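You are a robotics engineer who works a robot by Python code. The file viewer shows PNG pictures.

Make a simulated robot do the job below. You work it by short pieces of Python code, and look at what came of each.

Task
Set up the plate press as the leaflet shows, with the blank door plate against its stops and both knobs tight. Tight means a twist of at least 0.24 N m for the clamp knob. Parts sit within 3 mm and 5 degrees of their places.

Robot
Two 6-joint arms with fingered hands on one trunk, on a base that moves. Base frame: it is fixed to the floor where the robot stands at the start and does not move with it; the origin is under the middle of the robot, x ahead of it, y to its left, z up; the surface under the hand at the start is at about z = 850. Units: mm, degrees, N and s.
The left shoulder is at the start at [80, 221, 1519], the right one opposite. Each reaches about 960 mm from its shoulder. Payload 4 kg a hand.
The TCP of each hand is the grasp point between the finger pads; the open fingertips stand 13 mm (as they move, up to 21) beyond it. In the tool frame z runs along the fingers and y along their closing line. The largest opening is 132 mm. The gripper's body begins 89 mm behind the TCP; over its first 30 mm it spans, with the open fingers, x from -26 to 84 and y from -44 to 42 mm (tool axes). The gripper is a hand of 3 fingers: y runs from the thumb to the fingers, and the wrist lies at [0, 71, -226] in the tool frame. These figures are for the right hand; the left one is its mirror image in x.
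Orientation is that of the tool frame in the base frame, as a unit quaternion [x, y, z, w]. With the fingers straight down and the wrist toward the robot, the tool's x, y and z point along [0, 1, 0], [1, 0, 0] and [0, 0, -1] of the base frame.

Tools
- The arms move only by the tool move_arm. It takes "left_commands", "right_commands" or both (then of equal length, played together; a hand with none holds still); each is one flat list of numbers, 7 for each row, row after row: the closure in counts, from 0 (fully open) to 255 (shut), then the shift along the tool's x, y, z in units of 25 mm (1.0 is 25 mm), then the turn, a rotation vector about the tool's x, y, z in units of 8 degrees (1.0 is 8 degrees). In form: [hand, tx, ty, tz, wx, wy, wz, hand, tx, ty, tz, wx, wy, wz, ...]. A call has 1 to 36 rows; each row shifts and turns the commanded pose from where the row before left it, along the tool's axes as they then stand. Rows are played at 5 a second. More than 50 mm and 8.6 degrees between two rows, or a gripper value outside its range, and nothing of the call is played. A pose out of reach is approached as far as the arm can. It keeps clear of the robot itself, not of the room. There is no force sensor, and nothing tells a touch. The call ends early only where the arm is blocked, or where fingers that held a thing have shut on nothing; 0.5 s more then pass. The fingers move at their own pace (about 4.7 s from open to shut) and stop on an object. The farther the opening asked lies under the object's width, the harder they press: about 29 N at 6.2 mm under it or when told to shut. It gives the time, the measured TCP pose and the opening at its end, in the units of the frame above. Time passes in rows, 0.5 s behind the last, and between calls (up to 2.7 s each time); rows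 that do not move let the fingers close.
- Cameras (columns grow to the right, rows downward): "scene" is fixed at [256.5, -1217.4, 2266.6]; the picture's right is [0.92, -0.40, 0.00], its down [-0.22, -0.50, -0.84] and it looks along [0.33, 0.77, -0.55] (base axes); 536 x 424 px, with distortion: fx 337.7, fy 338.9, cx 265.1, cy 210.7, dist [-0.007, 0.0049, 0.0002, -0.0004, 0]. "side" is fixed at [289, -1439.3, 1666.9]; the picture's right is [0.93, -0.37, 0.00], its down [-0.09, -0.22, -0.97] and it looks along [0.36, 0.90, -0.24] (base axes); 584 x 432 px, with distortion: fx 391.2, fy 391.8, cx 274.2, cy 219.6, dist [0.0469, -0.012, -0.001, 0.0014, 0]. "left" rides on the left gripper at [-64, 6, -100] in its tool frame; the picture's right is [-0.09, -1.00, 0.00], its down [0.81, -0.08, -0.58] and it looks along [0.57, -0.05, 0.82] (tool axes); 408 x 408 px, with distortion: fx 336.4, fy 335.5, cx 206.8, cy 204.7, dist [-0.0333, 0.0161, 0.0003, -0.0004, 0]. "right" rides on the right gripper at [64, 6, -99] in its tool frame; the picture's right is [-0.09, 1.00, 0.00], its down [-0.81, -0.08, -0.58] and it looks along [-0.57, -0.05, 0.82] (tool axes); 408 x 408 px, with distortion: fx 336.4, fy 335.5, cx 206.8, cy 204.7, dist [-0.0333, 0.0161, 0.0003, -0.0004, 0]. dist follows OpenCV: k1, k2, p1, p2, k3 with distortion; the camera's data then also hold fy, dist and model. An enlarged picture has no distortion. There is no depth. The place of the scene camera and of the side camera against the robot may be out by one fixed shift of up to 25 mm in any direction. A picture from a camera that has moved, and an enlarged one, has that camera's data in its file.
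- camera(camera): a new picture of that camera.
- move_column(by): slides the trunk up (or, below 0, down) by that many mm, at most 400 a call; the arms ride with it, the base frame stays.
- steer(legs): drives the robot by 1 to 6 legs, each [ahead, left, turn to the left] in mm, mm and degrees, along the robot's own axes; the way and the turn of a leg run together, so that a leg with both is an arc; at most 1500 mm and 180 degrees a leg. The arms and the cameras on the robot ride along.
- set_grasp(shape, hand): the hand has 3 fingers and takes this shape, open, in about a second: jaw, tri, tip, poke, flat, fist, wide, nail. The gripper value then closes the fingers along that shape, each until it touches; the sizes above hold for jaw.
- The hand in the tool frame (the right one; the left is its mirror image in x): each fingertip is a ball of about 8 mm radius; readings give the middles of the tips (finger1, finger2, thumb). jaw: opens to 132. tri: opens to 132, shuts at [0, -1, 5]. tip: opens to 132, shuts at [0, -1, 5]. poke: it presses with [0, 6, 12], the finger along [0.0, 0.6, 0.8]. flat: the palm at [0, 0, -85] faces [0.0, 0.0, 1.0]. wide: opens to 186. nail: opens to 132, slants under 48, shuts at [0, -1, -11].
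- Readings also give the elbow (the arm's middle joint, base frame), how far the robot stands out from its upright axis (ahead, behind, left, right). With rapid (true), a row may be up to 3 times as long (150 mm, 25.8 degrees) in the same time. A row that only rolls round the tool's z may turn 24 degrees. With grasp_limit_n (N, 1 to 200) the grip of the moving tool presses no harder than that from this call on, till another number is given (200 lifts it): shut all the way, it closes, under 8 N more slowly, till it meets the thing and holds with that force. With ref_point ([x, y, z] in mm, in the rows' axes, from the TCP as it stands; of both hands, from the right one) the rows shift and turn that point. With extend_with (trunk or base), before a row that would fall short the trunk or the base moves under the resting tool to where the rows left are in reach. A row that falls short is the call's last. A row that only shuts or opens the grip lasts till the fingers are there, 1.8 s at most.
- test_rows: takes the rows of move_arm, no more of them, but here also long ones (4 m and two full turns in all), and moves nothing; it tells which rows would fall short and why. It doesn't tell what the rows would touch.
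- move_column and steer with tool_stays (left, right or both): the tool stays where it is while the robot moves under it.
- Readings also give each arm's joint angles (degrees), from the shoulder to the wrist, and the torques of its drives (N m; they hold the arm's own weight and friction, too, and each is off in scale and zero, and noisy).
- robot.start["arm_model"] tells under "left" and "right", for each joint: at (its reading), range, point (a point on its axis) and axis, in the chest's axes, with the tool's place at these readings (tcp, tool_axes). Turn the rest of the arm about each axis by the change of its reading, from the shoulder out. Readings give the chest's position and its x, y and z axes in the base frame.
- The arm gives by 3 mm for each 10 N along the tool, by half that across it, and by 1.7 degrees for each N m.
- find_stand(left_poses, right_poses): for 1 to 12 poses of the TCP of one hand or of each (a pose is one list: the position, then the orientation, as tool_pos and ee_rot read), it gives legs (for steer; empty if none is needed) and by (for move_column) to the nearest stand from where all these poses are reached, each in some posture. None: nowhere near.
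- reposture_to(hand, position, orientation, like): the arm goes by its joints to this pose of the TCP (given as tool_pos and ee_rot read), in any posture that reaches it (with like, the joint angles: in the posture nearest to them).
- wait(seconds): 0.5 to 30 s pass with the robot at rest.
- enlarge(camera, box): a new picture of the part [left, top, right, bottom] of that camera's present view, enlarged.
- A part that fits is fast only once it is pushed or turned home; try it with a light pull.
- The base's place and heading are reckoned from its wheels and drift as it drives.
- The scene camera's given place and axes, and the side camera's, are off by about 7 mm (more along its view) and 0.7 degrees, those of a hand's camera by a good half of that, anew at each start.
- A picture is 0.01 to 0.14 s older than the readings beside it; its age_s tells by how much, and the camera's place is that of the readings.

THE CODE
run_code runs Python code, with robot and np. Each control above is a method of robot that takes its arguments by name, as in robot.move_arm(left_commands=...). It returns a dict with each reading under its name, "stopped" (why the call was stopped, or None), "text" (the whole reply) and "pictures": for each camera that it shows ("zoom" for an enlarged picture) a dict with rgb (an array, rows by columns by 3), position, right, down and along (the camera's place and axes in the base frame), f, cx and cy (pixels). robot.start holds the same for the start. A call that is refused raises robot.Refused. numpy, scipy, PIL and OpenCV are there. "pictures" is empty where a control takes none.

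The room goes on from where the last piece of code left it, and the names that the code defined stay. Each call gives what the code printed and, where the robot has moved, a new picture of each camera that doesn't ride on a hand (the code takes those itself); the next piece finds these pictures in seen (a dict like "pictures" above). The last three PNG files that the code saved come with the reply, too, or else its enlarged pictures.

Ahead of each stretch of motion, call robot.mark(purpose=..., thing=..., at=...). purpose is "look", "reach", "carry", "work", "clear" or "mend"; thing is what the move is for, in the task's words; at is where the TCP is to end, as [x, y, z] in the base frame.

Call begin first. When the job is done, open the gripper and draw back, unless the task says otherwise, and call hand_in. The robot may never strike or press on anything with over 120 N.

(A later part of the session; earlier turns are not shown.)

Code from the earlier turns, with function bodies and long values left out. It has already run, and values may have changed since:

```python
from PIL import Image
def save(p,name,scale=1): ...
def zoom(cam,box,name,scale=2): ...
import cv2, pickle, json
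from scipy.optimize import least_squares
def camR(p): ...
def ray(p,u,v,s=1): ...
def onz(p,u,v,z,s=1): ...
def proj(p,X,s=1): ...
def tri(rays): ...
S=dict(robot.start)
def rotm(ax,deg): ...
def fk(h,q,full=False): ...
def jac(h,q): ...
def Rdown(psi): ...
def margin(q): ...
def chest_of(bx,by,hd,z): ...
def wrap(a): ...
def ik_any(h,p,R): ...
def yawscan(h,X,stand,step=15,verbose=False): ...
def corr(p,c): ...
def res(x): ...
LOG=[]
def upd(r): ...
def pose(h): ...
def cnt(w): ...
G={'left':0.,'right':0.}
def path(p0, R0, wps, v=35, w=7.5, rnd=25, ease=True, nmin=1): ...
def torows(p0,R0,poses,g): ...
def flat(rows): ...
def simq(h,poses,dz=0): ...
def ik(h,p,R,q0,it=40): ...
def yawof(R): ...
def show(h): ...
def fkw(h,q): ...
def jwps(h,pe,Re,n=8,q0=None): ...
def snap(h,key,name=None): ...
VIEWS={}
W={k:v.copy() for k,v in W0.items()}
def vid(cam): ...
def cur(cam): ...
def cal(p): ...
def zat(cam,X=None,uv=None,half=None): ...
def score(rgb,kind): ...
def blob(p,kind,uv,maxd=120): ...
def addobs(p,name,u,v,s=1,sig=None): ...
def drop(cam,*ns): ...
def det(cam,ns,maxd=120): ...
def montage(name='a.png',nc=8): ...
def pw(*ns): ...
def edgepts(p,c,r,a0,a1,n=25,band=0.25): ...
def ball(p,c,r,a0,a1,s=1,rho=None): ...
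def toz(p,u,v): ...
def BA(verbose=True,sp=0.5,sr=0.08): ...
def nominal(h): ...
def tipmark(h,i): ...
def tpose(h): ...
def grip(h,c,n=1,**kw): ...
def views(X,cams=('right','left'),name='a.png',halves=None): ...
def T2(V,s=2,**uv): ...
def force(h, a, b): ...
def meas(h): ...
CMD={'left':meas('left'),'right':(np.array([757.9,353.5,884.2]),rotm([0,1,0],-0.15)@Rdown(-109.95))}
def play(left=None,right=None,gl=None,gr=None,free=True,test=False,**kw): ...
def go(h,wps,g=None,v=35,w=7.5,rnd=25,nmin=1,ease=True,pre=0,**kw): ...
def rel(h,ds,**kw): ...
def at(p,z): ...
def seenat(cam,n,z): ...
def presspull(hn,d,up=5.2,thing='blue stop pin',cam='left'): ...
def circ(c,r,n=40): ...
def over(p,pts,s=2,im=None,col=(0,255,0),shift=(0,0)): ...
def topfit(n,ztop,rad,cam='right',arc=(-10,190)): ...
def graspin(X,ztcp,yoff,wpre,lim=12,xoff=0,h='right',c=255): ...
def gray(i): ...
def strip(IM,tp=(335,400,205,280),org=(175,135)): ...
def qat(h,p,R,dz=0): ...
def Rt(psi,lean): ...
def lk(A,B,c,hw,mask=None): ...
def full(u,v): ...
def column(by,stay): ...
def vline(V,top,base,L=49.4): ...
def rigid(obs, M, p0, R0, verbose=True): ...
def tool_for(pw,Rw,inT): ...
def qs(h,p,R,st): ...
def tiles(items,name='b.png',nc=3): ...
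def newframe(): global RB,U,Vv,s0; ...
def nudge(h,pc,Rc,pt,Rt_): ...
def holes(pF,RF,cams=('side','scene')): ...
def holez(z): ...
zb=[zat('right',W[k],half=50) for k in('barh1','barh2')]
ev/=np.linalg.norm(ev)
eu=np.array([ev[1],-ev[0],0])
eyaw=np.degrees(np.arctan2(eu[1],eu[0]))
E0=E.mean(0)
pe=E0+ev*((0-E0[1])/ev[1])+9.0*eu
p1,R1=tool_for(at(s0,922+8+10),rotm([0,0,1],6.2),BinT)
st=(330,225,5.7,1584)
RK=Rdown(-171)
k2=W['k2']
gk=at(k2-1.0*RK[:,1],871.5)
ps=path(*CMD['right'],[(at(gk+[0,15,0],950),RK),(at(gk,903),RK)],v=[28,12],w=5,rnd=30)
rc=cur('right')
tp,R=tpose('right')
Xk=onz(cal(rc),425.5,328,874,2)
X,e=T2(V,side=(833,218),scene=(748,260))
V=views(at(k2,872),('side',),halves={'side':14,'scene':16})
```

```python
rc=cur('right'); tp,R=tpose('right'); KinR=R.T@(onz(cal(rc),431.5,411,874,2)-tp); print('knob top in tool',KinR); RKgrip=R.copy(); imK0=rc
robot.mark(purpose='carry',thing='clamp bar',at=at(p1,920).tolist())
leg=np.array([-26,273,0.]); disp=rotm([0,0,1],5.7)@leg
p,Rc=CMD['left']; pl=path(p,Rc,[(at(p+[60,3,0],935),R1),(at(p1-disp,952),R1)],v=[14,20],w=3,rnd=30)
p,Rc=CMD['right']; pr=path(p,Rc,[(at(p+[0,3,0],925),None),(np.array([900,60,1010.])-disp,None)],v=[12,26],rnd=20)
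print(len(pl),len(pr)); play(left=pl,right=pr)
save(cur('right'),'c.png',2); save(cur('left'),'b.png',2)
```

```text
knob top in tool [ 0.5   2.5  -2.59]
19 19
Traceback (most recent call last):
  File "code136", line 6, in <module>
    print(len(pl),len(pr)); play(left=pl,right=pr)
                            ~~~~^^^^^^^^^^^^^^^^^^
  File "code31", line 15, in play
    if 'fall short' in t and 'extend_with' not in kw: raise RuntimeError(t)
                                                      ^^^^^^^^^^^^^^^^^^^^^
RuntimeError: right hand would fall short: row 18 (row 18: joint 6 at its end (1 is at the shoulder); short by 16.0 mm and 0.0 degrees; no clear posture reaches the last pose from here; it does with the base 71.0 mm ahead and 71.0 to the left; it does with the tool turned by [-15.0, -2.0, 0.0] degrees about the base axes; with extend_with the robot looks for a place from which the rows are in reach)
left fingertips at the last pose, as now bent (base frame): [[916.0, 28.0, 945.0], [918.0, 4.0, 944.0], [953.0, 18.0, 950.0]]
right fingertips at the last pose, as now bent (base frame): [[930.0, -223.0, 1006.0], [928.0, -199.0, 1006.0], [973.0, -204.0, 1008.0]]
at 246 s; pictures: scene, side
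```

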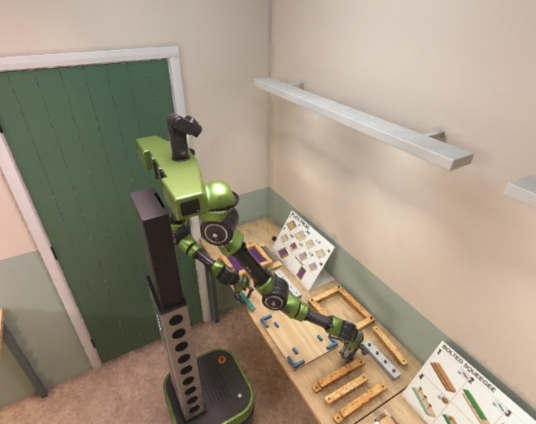

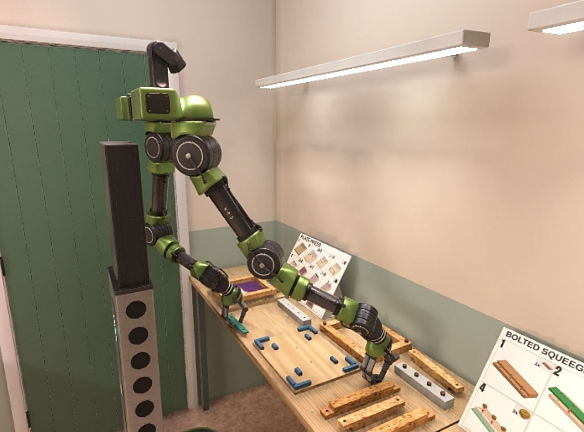

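```python
p,Rc=CMD['right']; pr=path(p,Rc,[(at(p+[0,3,0],925),None),(np.array([895,62,1010.])-disp,Rdown(-188))],v=[12,26],rnd=20)
print(simq('right',pr)[-1]); play(left=pl,right=pr)
save(cur('right'),'c.png',2); save(cur('left'),'b.png',2)
```

```text
[ -3.56   3.56  96.64 -12.42 -62.15 199.13   0.04 -27.13]
Traceback (most recent call last):
  File "code137", line 2, in <module>
    print(simq('right',pr)[-1]); play(left=pl,right=pr)
                                 ~~~~^^^^^^^^^^^^^^^^^^
  File "code31", line 15, in play
    if 'fall short' in t and 'extend_with' not in kw: raise RuntimeError(t)
                                                      ^^^^^^^^^^^^^^^^^^^^^
RuntimeError: right hand would fall short: row 14, 15, 16, 17, 18 (row 14: joint 6 at its end (1 is at the shoulder); short by 11.0 mm and 1.0 degrees; another posture of the arm reaches the last pose; with extend_with the robot looks for a place from which the rows are in reach)
left fingertips at the last pose, as now bent (base frame): [[916.0, 28.0, 945.0], [918.0, 4.0, 944.0], [953.0, 18.0, 950.0]]
right fingertips at the last pose, as now bent (base frame): [[922.0, -214.0, 1005.0], [927.0, -191.0, 1005.0], [968.0, -208.0, 1007.0]]
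at 246 s; pictures: scene, side
```

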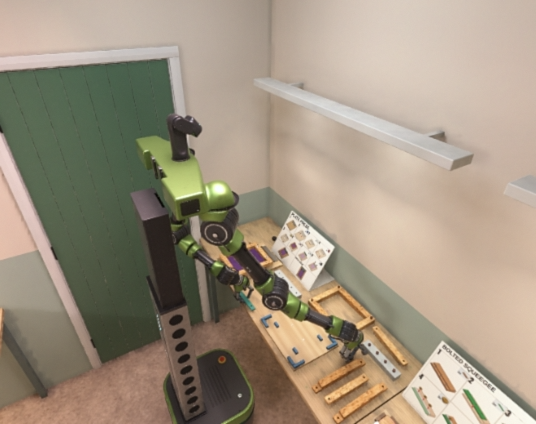

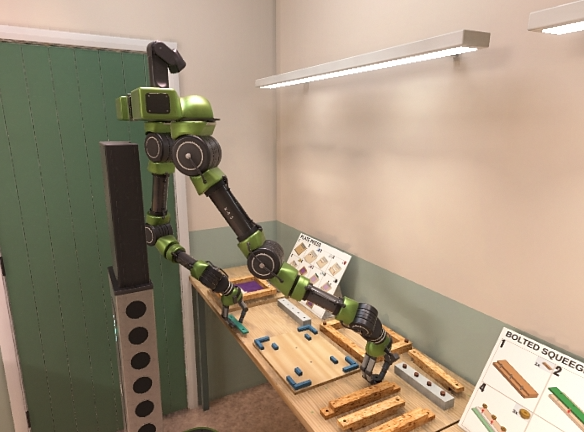

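```python
def ease(n,ra=2.5):
    u=np.linspace(0,n,50*n+1); sp=np.minimum(1,np.minimum(u,n-u)/ra); c=np.cumsum(sp); c=(c-c[0])/(c[-1]-c[0]); return c[50::50]
from scipy.interpolate import PchipInterpolator as PI
p,Rc=CMD['right']; pend=np.array([895,62,1005.])-disp
lift=path(p,Rc,[(at(p+[0,2,0],915),Rdown(-171))],v=13,ease=False,nmin=4)
fp=PI([0,0.15,0.5,0.8,1],[lift[-1][0],[982,-480,935],[990,-375,945],[972,-275,975],pend])
pr=lift+[(fp(s),Rdown(-171+343*s)) for s in ease(26)]
q=simq('right',pr); print(q[::2]); print(np.abs(np.diff(q[:,:6],axis=0)).max(0)*5)
p,Rc=CMD['left']; pl=path(p,Rc,[(at(p+[60,3,0],935),R1),(at(p1-disp,952),R1)],v=[14,20],w=3,rnd=30,nmin=len(pr))
print(robot.test_rows(right_commands=flat(torows(*CMD['right'],pr,255)),left_commands=flat(torows(*CMD['left'],pl,255)))['text'])
```

```text
[[  37.69   26.93   41.9    37.9   -43.31  116.7     0.     39.9 ]
 [  37.58   24.29   50.19   34.56  -47.79  121.45    0.     48.19]
 [  37.61   23.51   53.61   34.58  -51.62  120.24    0.     51.61]
 [  37.72   25.99   51.56   40.28  -65.69   99.9     0.     49.31]
 [  36.16   31.25   44.32   40.21  -81.84   77.33    0.04   33.16]
 [  32.79   38.56   31.87   33.64  -92.84   54.6     0.05   22.16]
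 [  28.05   51.44    6.83   21.6   -92.4    29.48    5.08    4.83]
 [  22.47   56.2    -2.27    7.24  -93.16    9.44    8.83   -4.27]
 [  16.53   49.77   11.27   -7.64 -100.42  -10.27   46.25    9.27]
 [  10.65   36.6    37.61  -22.77 -107.48  -35.27    0.      7.52]
 [   5.23   27.47   54.7   -34.41 -103.2   -60.39    0.05   11.8 ]
 [   0.75   19.39   68.92  -39.82  -93.03  -83.91    0.04   21.97]
 [  -2.27   12.44   80.48  -38.02  -79.96 -107.15    0.04   35.04]
 [  -3.61    6.78   89.88  -28.1   -67.69 -133.44    0.     38.56]
 [  -3.61    3.79   95.3   -14.54  -61.74 -157.43    0.01   14.57]]
[ 14.93  51.75 108.48  38.88  60.88  71.74]
right hand would fall short: row 14, 15, 16 (row 14: the arm is stretched; short by 4.0 mm and 4.0 degrees; another posture of the arm reaches the last pose; with extend_with the robot looks for a place from which the rows are in reach)
left fingertips at the last pose, as now bent (base frame): [[916.0, 28.0, 945.0], [918.0, 4.0, 945.0], [953.0, 18.0, 951.0]]
right fingertips at the last pose, as now bent (base frame): [[922.0, -214.0, 1000.0], [927.0, -191.0, 1000.0], [968.0, -208.0, 1002.0]]
at 246 s; pictures: scene, side
```

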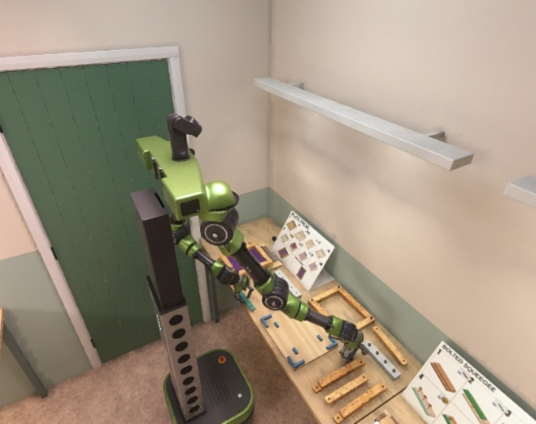

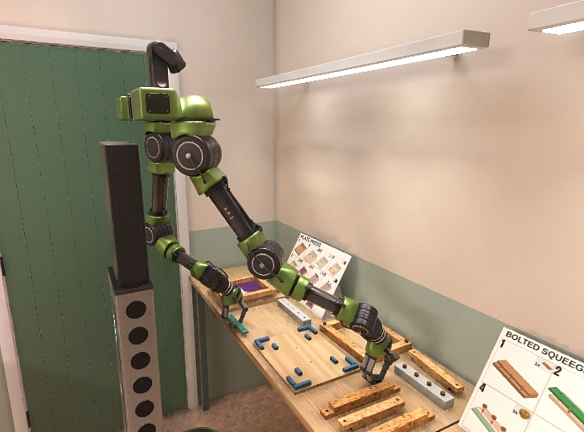

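```python
fp=PI([0,0.15,0.45,0.8,1],[lift[-1][0],[972,-480,938],[963,-385,952],[955,-272,978],pend])
pr=lift+[(fp(s),Rdown(-171+343*s)) for s in ease(32)]
q=simq('right',pr); print(q[:,2].min(),q[:,4].min(),q[:,6].max()); print(np.abs(np.diff(q[:,:6],axis=0)).max(0)*5)
p,Rc=CMD['left']; pl=[(p,Rc)]*6+path(p,Rc,[(at(p+[60,3,0],935),R1),(at(p1-disp,952),R1)],v=[14,20],w=3,rnd=30,nmin=30)
play(left=pl,right=pr,rapid=True)
save(cur('right'),'c.png',2); save(cur('left'),'b.png',2)
```

```text
36.663023323213366 -116.61606593762093 0.028876763609747346
[12.48 12.57 22.08 33.12 37.46 58.7 ]
Traceback (most recent call last):
  File "code139", line 5, in <module>
    play(left=pl,right=pr,rapid=True)
    ~~~~^^^^^^^^^^^^^^^^^^^^^^^^^^^^^
  File "code31", line 15, in play
    if 'fall short' in t and 'extend_with' not in kw: raise RuntimeError(t)
                                                      ^^^^^^^^^^^^^^^^^^^^^
RuntimeError: right hand would fall short: row 19, 20, 21, 22, 23 (row 19: joint 5 at its end (1 is at the shoulder); short by 12.0 mm and 12.0 degrees; another posture of the arm reaches the last pose; with extend_with the robot looks for a place from which the rows are in reach)
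left fingertips at the last pose, as now bent (base frame): [[916.0, 28.0, 945.0], [918.0, 4.0, 945.0], [953.0, 18.0, 951.0]]
right fingertips at the last pose, as now bent (base frame): [[922.0, -214.0, 1000.0], [928.0, -190.0, 1000.0], [968.0, -208.0, 1002.0]]
at 246 s; pictures: scene, side
```

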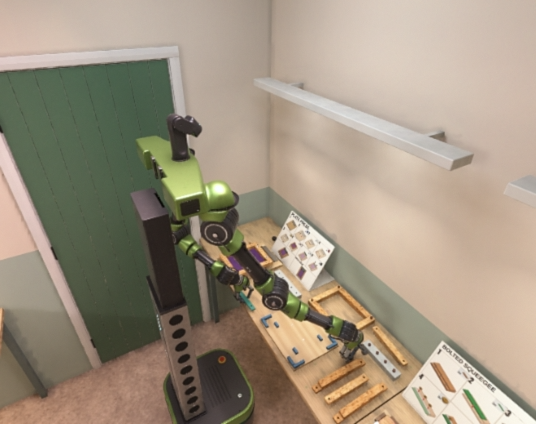

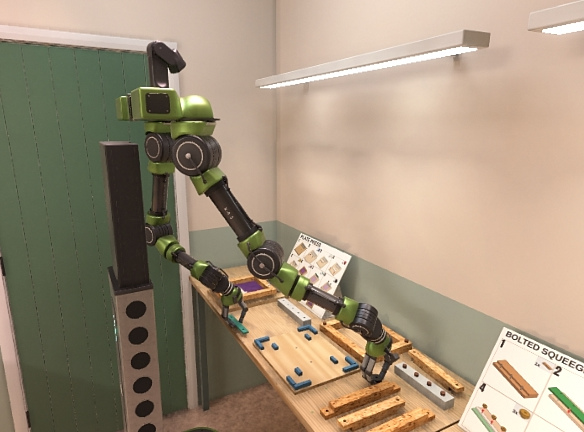

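```python
c=np.array(S['chest position']);Rc_=np.array(S['chest axes']).T
am=robot.start['arm_model']['right']; print(am if len(str(am))<1500 else str(am)[:1500])
def shoulder(h,c=None,Rc_=None):
    if c is None: c=np.array(S['chest position']);Rc_=np.array(S['chest axes']).T
    return c+Rc_@np.array([73.7,221 if h=='left' else -221,0])
sh=shoulder('right'); print(sh)
for z in(920,930,940,950,965):
    s=''
    for d in range(470,535,8):
        q=qat('right',at(sh+[d,0,0],z),Rdown(0)); s+=' %d:'%d+('   --   ' if q is None else '%3.0f/%4.0f'%(q[2],q[4]))
    print(z,s)
```

```text
{'at': [-4.89, 54.72, 0.0, 21.34, 3.47, -115.79, 5.27], 'range': [[-107.0, 107.0], [-66.0, 124.0], [0.0, 0.0], [2.0, 147.0], [-164.0, 164.0], [-115.0, 115.0], [-172.0, 172.0]], 'point': [[73.7, -221.1, 104.0], [74.1, -221.1, 0.4], [165.8, -213.2, -64.2], [401.7, -193.1, -183.9], [498.6, -184.8, -246.8], [723.7, -165.5, -301.9], [679.1, -165.5, -355.8]], 'axis': [[0.0039, 0.0002, -1.0], [0.0853, -0.9964, 0.0002], [0.0, 0.0, 0.0], [0.0853, -0.9964, 0.0002], [0.9679, 0.0828, -0.2372], [0.0708, -0.9958, -0.0587], [-0.6382, 0.0, -0.7699]], 'slides': [False, False, False, False, False, False, False], 'tcp': [654.4, -165.5, -528.0], 'tool_axes': [[0.0, 1.0, 0.0001], [1.0, 0.0, 0.006], [0.006, 0.0001, -1.0]]}
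[ 477.41 -262.01 1583.05]
920  470: 43/-113 478: 39/-112 486: 34/-110 494: 28/-107 502: 16/-101 510:   --    518:   --    526:   --    534:   --   
930  470: 46/-116 478: 43/-114 486: 39/-113 494: 34/-111 502: 28/-108 510:   --    518:   --    526:   --    534:   --   
940  470: 50/-118 478: 46/-117 486: 43/-115 494: 38/-114 502: 33/-111 510: 27/-108 518:   --    526:   --    534:   --   
950  470: 52/-120 478: 49/-119 486: 46/-118 494: 42/-116 502: 38/-114 510: 33/-112 518: 26/-109 526:   --    534:   --   
965  470: 56/-124 478: 54/-122 486: 51/-121 494: 47/-120 502: 44/-118 510: 39/-117 518: 34/-114 526: 28/-111 534:   --
at 246 s; pictures: none, as the robot has not moved
```

```python
def dd(x): return [np.linalg.norm((shoulder(h)-W[k])[:2]+x)-499 for h,k in(('left','stL_top'),('right','stR_top'))]
disp=np.r_[least_squares(dd,[-40,270]).x,0]; leg=rotm([0,0,1],-5.7)@disp; print(disp,leg)
pend=np.array([895,62,1005.])-disp
fp=PI([0,0.15,0.45,0.8,1],[lift[-1][0],[975,-480,938],[966,-385,952],[952,-272,978],pend])
pr=lift+[(fp(s),rotm([0,1,0],-9*np.sin(np.pi*s)**2)@Rdown(-171+343*s)) for s in ease(32)]
q=simq('right',pr); print(q[:,2].min(),q[:,4].min(),q[:,6].max(),q[-1])
p,Rc=CMD['left']; pl=[(p,Rc)]*6+path(p,Rc,[(at(p+[60,3,0],935),R1),(at(p1-disp,952),R1)],v=[14,20],w=3,rnd=30,nmin=30)
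play(left=pl,right=pr,rapid=True)
save(cur('right'),'c.png',2); save(cur('left'),'b.png',2)
```

```text
[-43.79 281.32   0.  ] [-15.63 284.28   0.  ]
41.903163543407246 -114.49693880054396 0.032323013820876226 [  -2.02    1.86   97.79  -11.41  -61.3  -162.44    0.      9.56]
STOPPED: stopped in row 20 (left hand): the held thing left the tool; the commanded pose is now the measured one
left t 250.5 p [742.7   0.9 937.7] yaw -176.6 lean [6.6, 1.17] w 0.1 tips [[-11.3, 5.1, 5.4], [12.5, 5.3, 5.5], [-0.2, -11.2, 3.9]] 
   q [-47.7, -15.0, 0.0, 101.5, -39.0, -57.0, -121.6] tq [-1.37, 4.17, -0.51, 7.58, -0.54, 0.5, 0.09] chest [384.4, -48.3, 1584.8]
   meas [743.36   1.09 935.77] off [-178.79   -3.85  -16.23] [0.07, 0.26, 0.14]
right t 250.5 p [ 964.6 -369.4  955.1] yaw -1.5 lean [8.81, 0.29] w 28.6 tips [[11.8, 23.0, 4.2], [-12.2, 22.8, 5.1], [-0.1, -21.3, 3.3]] 
   q [17.9, 24.5, 0.0, 60.2, -5.6, -115.4, -11.9] tq [3.45, 24.73, 0.05, 8.32, 0.01, -0.8, 0.12] chest [384.4, -48.3, 1584.8]
   meas [ 964.66 -369.23  955.07] off [  25.87 -149.91  -49.93] [13.42, -0.25, -173.01]
Traceback (most recent call last):
  File "code141", line 8, in <module>
    play(left=pl,right=pr,rapid=True)
    ~~~~^^^^^^^^^^^^^^^^^^^^^^^^^^^^^
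  File "code31", line 22, in play
    if r.get('stopped'): raise RuntimeError(r['stopped'])
                         ^^^^^^^^^^^^^^^^^^^^^^^^^^^^^^^^
RuntimeError: stopped in row 20 (left hand): the held thing left the tool; the commanded pose is now the measured one
at 250 s; pictures: scene, side
```

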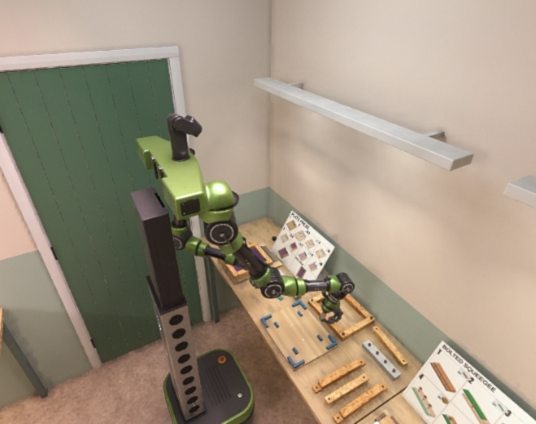

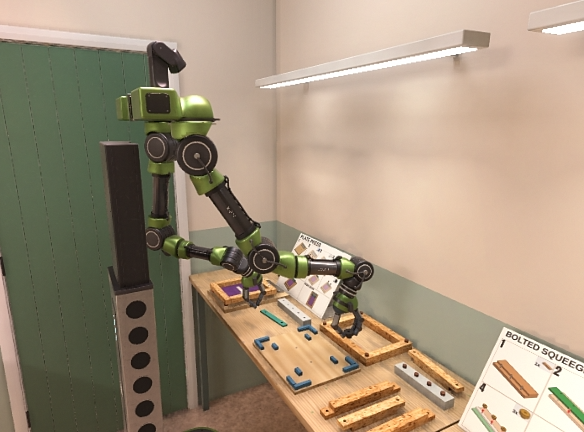

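```python
V=views((820,-20,860),('side','scene'),halves={'side':28,'scene':28}); save(cur('left'),'c.png',2); print(S['text'][-400:] if 0 else LOG[-1]['text'][-700:])
```

```text
.0, 4.2], [-12.2, 22.8, 5.1], [-0.1, -21.3, 3.3]]
right_joint angles: [17.9, 24.5, 0.0, 60.2, -5.6, -115.4, -11.9]
right_joint torques: [3.45, 24.73, 0.05, 8.32, 0.01, -0.8, 0.12]
right_elbow: [667.4, -301.9, 1257.4]
left joints allow a turn about the tool's z of: [30.0, -90.0]
right joints allow a turn about the tool's z of: [0.0, -160.0]
trunk travel left (down, up): [-837.0, 3.0]
robot x, y, heading: [383.2, -46.2, 5.7]
stands out: [647.0, 290.0, 337.0, 435.0]
chest position: [384.4, -48.3, 1584.8]
chest axes: [[0.9953, 0.0971, -0.002], [-0.0971, 0.9953, 0.0005], [0.0021, -0.0003, 1.0]]
stopped in row 20 (left hand): the held thing left the tool; the commanded pose is now the measured one
at 250 s; pictures: a.png, b.png, c.png
```

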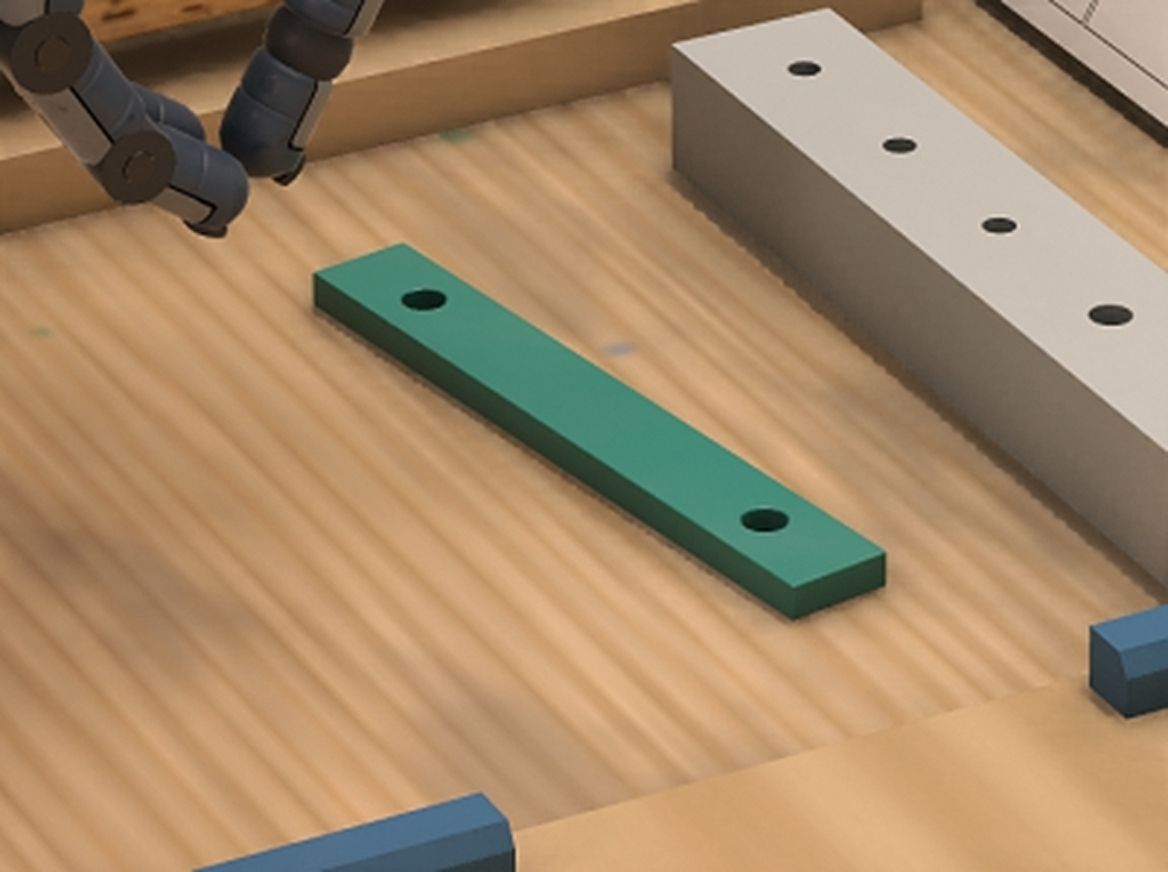

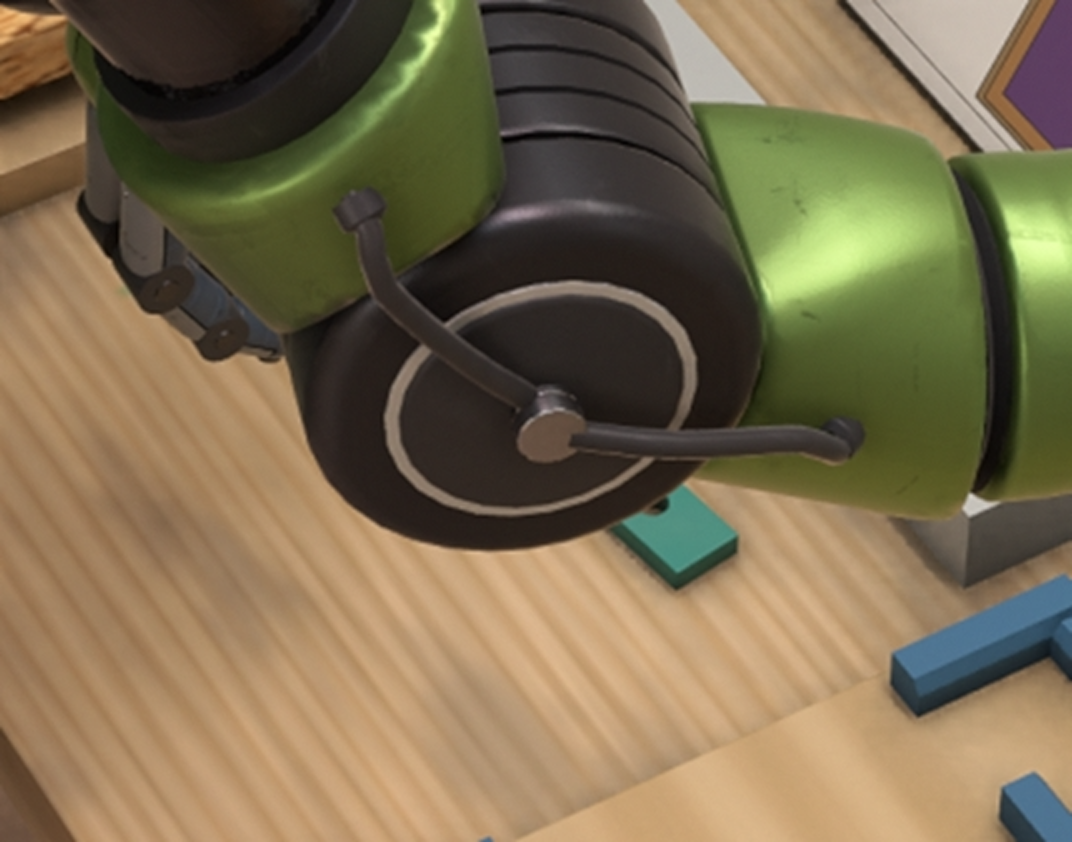

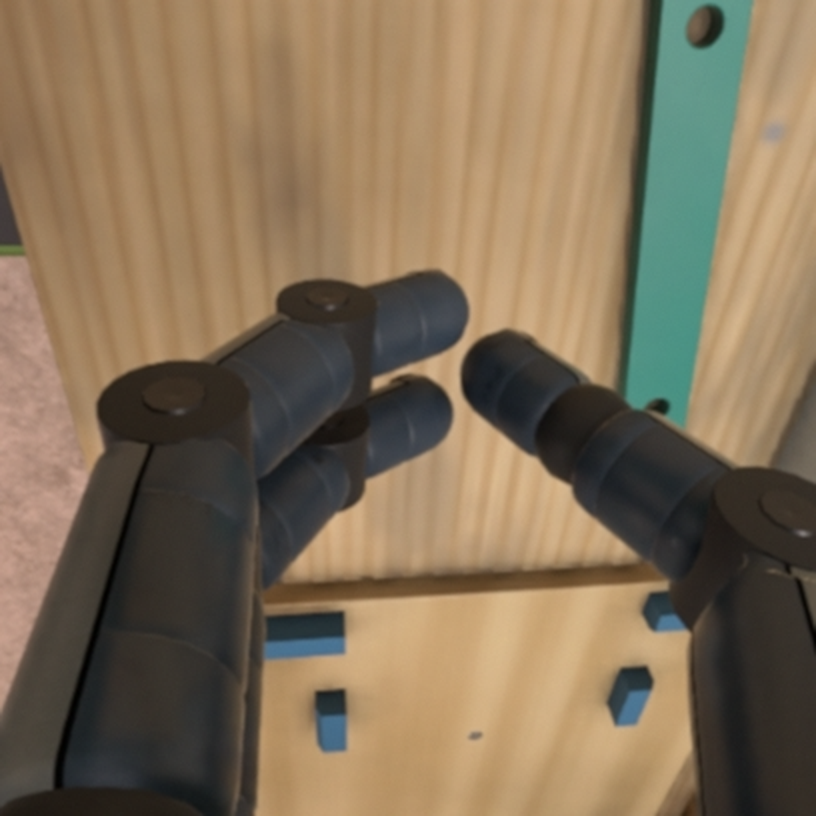

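```python
hs=[onz(cal(V['side']),*uv,857.6,2) for uv in((423.5,299.5),(765,520))]; print(hs,np.linalg.norm(hs[0]-hs[1]),onz(cal(cur('left')),704,26,857.6,2))
def rect(p,h1,h2,z=857.6,sc=4):
    c=(h1+h2)/2; v=(h1-h2)/np.linalg.norm(h1-h2); u=np.array([v[1],-v[0],0])
    a,b=np.meshgrid(np.arange(-90,90,1/sc),np.arange(-16,16,1/sc)); X=at(c,z)+a.reshape(-1,1)*v+b.reshape(-1,1)*u
    uv=proj(cal(p),X).astype(np.float32).reshape(*a.shape,2); im=cv2.remap(p['rgb'],uv[...,0],uv[...,1],cv2.INTER_CUBIC).astype(np.float32)
    g=im[...,1]; m=((im[...,1]-im[...,0])>35).astype(np.float32); m=cv2.erode(m,np.ones((7,7)))
    f=lambda s:cv2.GaussianBlur(g*m,(0,0),s)/(cv2.GaussianBlur(m,(0,0),s)+1e-6)
    return np.clip(128+40*(f(3)-f(20)),0,255).astype(np.uint8)*(m>0)
ims=[rect(VIEWS['left@204.7'],W['barh1'],W['barh2']),rect(zb[0],W['barh1'],W['barh2']),rect(zb[1],W['barh1'],W['barh2']),rect(V['side'],*hs),rect(cur('left'),*hs),rect(zat('left',(hs[0]*2+hs[1])/3,half=90),*hs)]
Image.fromarray(np.vstack(ims).astype(np.uint8)).save('a.png')
```

```text
[array([810.58,  62.96, 857.6 ]), array([842.13, -52.84, 857.6 ])] 120.01774376087927 [810.75  64.5  857.6 ]
at 250 s; pictures: a.png
```

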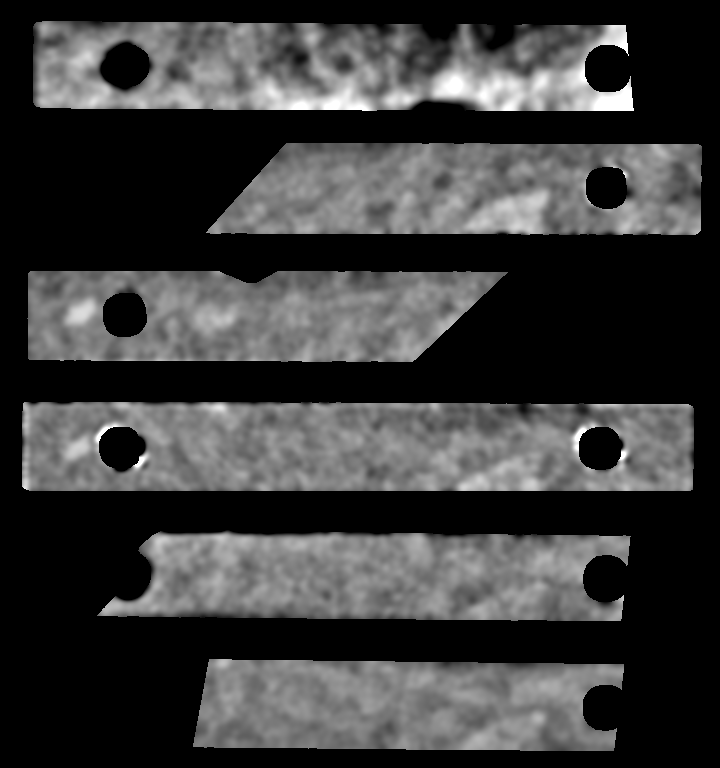

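```python
bc=(hs[0]+hs[1])/2+[0,1,0]; bv=hs[0]-hs[1]; bv/=np.linalg.norm(bv); bu=np.array([bv[1],-bv[0],0]); byaw=np.degrees(np.arctan2(bu[1],bu[0])); gb=bc+3*bv-0.7*bu
robot.mark(purpose='mend',thing='clamp bar',at=at(pe,861).tolist())
Rg=Rt(byaw-180,0.5)
pl=path(*CMD['left'],[(at(gb,895),Rg),(at(gb,874),Rg)],v=[14,7],w=3,rnd=15)
sA=(171-1.5)/343; pr=[(fp(s),rotm([0,1,0],-(9+5*np.sin(np.pi*(s-sA)/(1-sA))**0.5)*np.sin(np.pi*s)**2)@Rdown(-171+343*s)) for s in np.minimum(sA+(1-sA)*ease(22,1.5),0.99999)]
q=simq('right',pr); print(q[:,4].min(),len(pl))
play(left=pl,right=pr,gl=cnt(33),rapid=True)
V=views(at(gb,865),('side',),halves={'side':14}); save(cur('left'),'c.png',2); save(cur('right'),'b.png',2)
```

```text
-113.87844928731839 12
left t 255.5 p [826.    7.2 875. ] yaw -164.7 lean [-0.57, 0.0] w 32.3 tips [[-12.0, 24.1, 4.7], [12.1, 24.0, 4.8], [0.2, -25.4, 3.6]] 
   q [-36.3, 0.9, 0.0, 77.2, -34.6, -53.6, -119.3] tq [-1.03, 7.5, -0.44, 7.2, -0.33, 0.34, 0.01] chest [384.1, -48.3, 1584.8]
   meas [826.05   8.69 874.56] off [ 1.16 -0.08  0.56] [0.15, 0.11, -0.02]
right t 255.5 p [ 938.1 -219.3 1005.4] yaw 171.9 lean [0.26, 0.23] w 28.6 tips [[11.8, 23.0, 4.2], [-12.2, 22.8, 5.1], [-0.1, -21.3, 3.3]] 
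   q [-1.8, 0.8, 0.0, 99.1, -11.1, -61.1, -162.5] tq [2.47, 16.35, 1.05, 8.99, -0.01, 0.46, 0.32] chest [384.1, -48.3, 1584.8]
   meas [ 939.24 -219.72 1005.17] off [ 0.45 -0.4   0.17] [0.14, -0.26, -0.03]
at 256 s; pictures: scene, side, a.png, c.png, b.png
```

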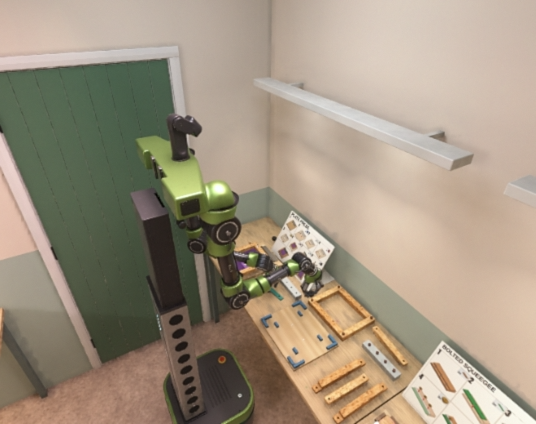

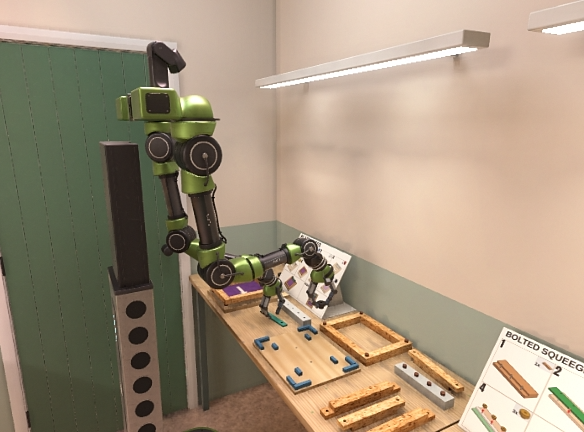

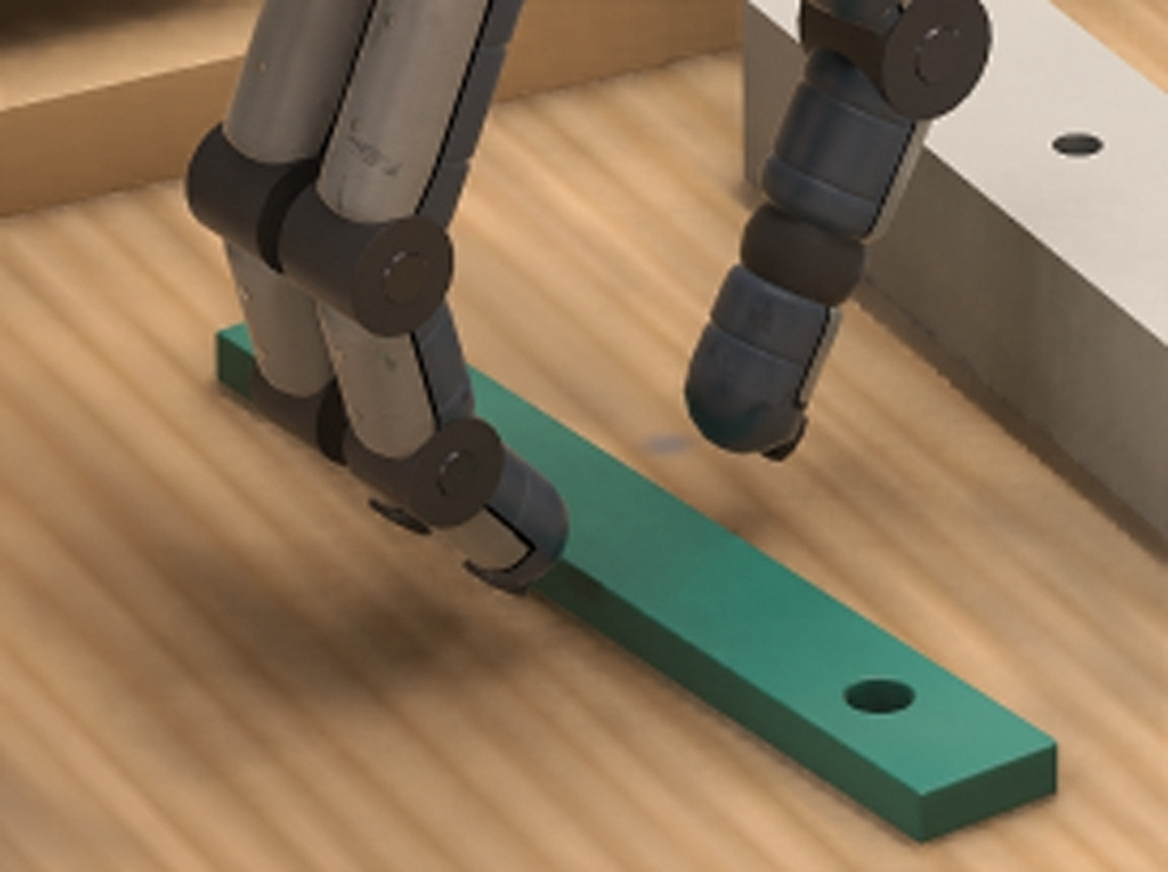

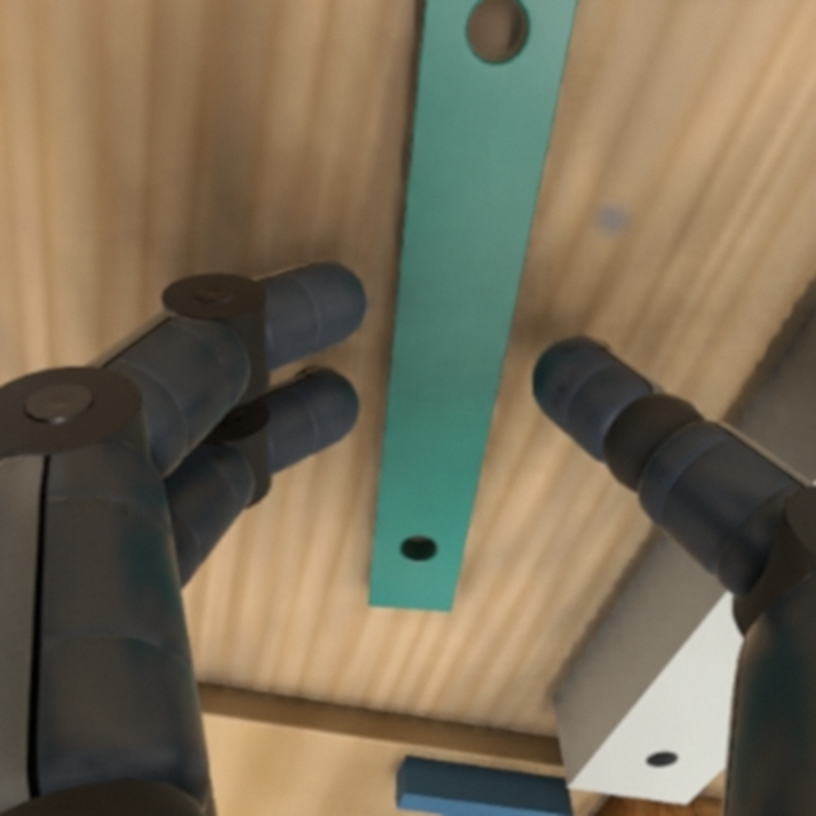

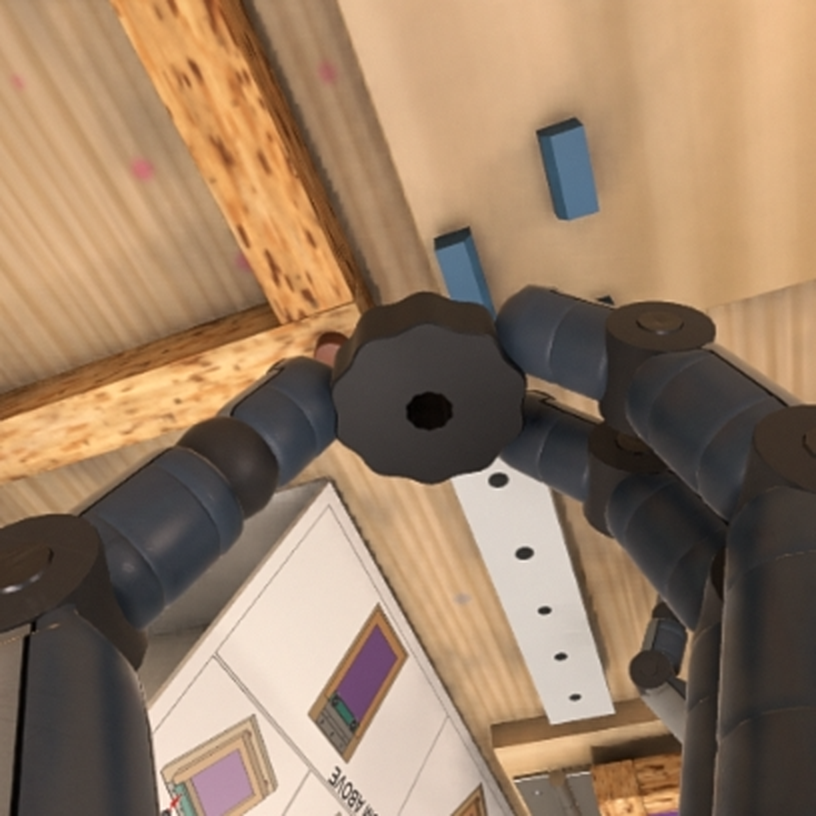

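```python
lf=cur('left'); tp,R=tpose('left'); hh=[onz(cal(lf),*uv,857.6,2) for uv in((497,29),(419,548))]; print([R.T@(X-tp) for X in hh])
p,R=CMD['left']; pd_=at(p+0.8*bv,863.8)
ps=path(p,R,[(pd_,R)],v=5); n=len(ps)
RE=Rt(eyaw-180,0.5); pe=E0+ev*((0-E0[1])/ev[1])+7.5*eu
ps2=path(pd_,R,[(at(pd_+[-12,0,0],864.8),R),(at(pe,864.8),RE)],v=[6,12],w=2,rnd=5)
play(left=ps+[ps[-1]]+ps2,gl=[cnt(33)]*n+[cnt(21)],free=False,grasp_limit_n=4)
V2=views(at(pe,860),('side',),halves={'side':14}); save(cur('left'),'c.png',2)
```

```text
[array([-57.54,  -1.41,  16.91]), array([62.55, -0.66, 16.5 ])]
left t 261.7 p [641.6   1.4 866. ] yaw -173.5 lean [-0.15, -0.17] w 21.8 tips [[-12.3, 16.7, 4.9], [12.4, 16.1, 4.4], [0.3, -18.2, 3.1]] 
   q [-59.9, -20.0, 0.0, 94.8, -40.3, -59.6, -102.8] tq [-1.9, 2.1, -0.57, 5.35, 0.06, -0.02, 0.13] chest [381.8, -48.4, 1584.0]
   meas [642.91   1.84 865.42] off [0.65 1.04 0.62] [-0.1, -0.32, 0.38]
at 262 s; pictures: scene, side, a.png, c.png
```

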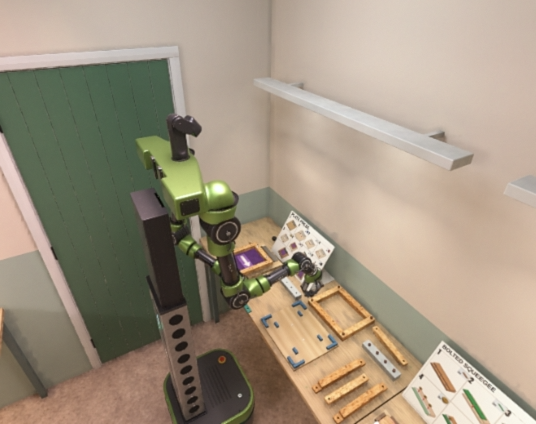

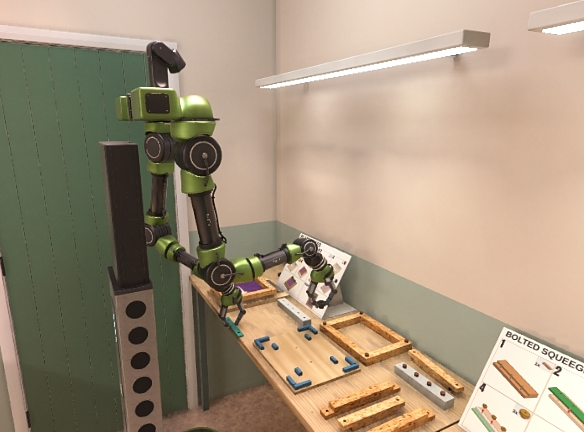

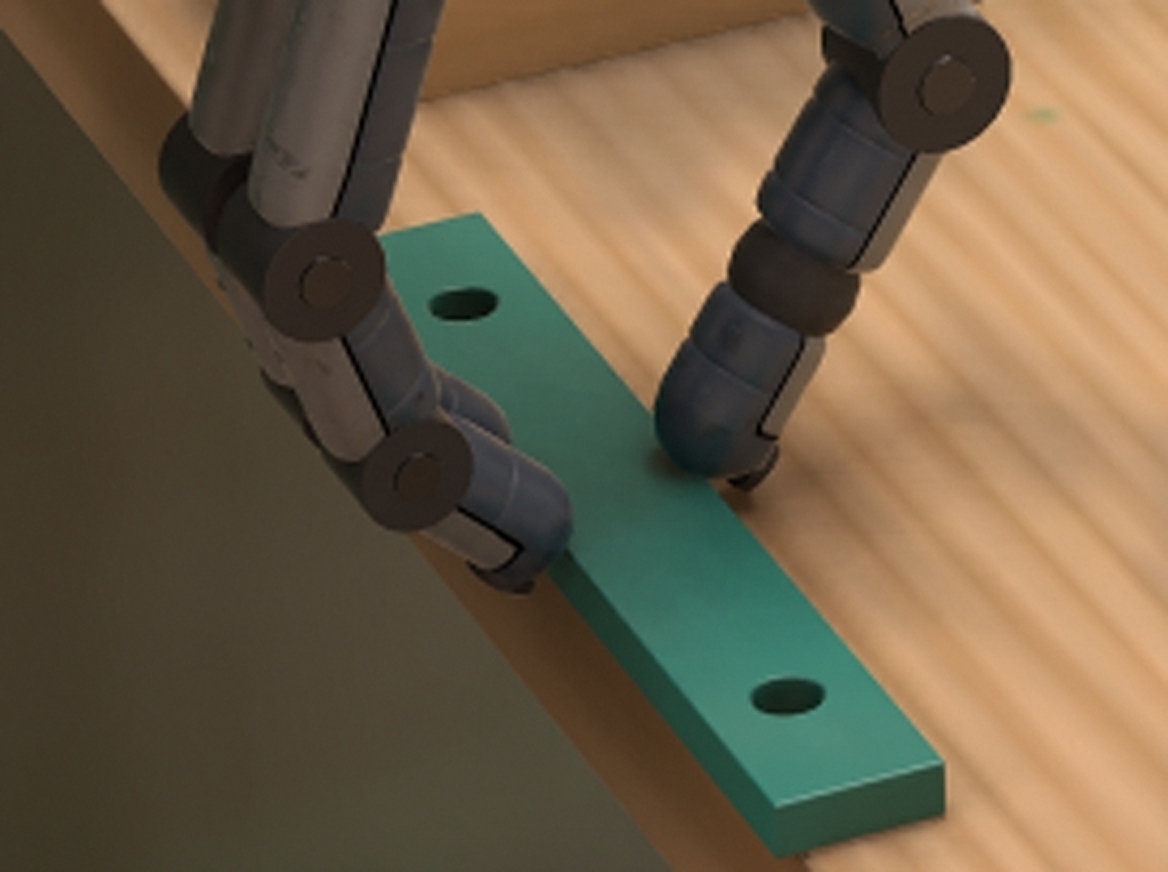

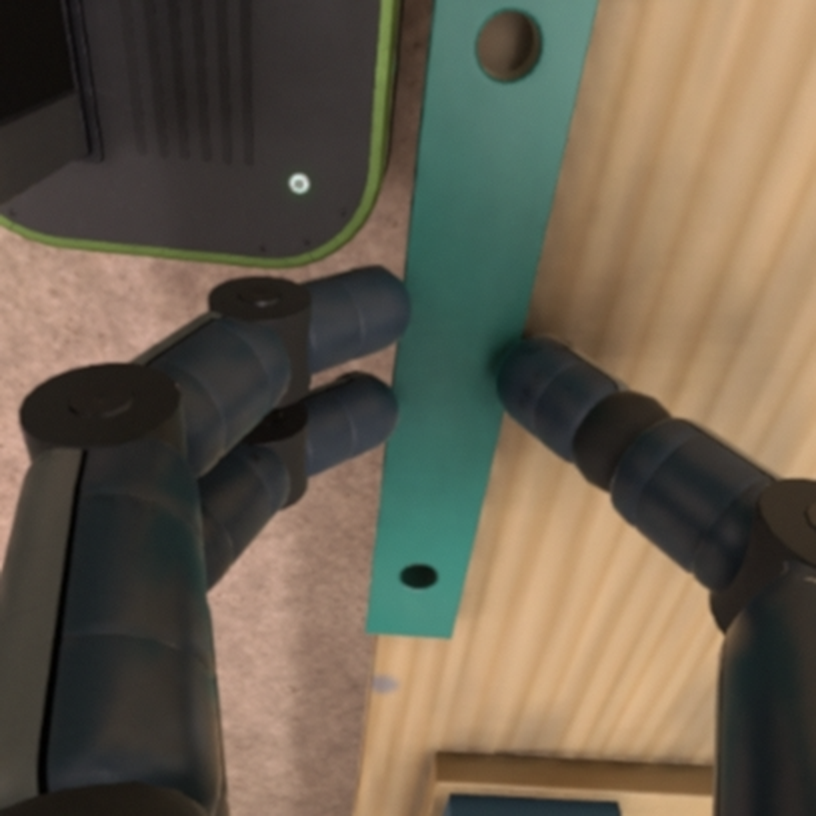

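```python
lf=cur('left'); tp,R=tpose('left')
hs=[onz(cal(lf),*uv,857.6,2) for uv in((508.5,45.5),(419,576))]; hs2=[onz(cal(V2['side']),*uv,857.6,2) for uv in((463.5,304),(788,696))]
for X,Y in zip(hs,hs2): print(R.T@(X-tp),(X-E0)@eu,(Y-E0)@eu)
cb=(hs[0]+hs[1])/2
RE=Rt(eyaw-180.2,-11); p=CMD['left'][0]; du=(cb-tp)@eu; pg=at(p+((cb-tp)@ev+4.0)*ev+(du-2.4)*eu,855.3); print(pg,du)
refL=LOG[-2]
ps=[CMD['left']]+path(*CMD['left'],[(pg,RE)],v=3,w=2)
play(left=ps,gl=cnt(28),free=False)
V2=views(at(pe,860),('side',),halves={'side':14}); save(cur('left'),'c.png',2)
```

```text
[-56.28  -2.4    7.38] 10.962198425749005 9.231633457639063
[63.27 -0.7   7.63] 10.115537107461988 8.975259158289084
[641.36   1.21 855.3 ] 1.548474464417186
left t 264.4 p [640.6   2.1 858.4] yaw -174.0 lean [11.4, 1.08] w 27.9 tips [[-11.6, 19.2, 4.5], [12.5, 20.2, 5.5], [0.4, -20.8, 2.1]] 
   q [-70.7, -20.8, 0.0, 90.4, -56.3, -62.9, -84.4] tq [-1.56, 1.15, -0.64, 3.95, 0.13, 0.06, 0.17] chest [381.2, -47.3, 1585.8]
   meas [640.45   2.55 858.09] off [-0.91  1.34  2.79] [0.0, -0.46, 0.09]
at 264 s; pictures: scene, side, a.png, c.png
```

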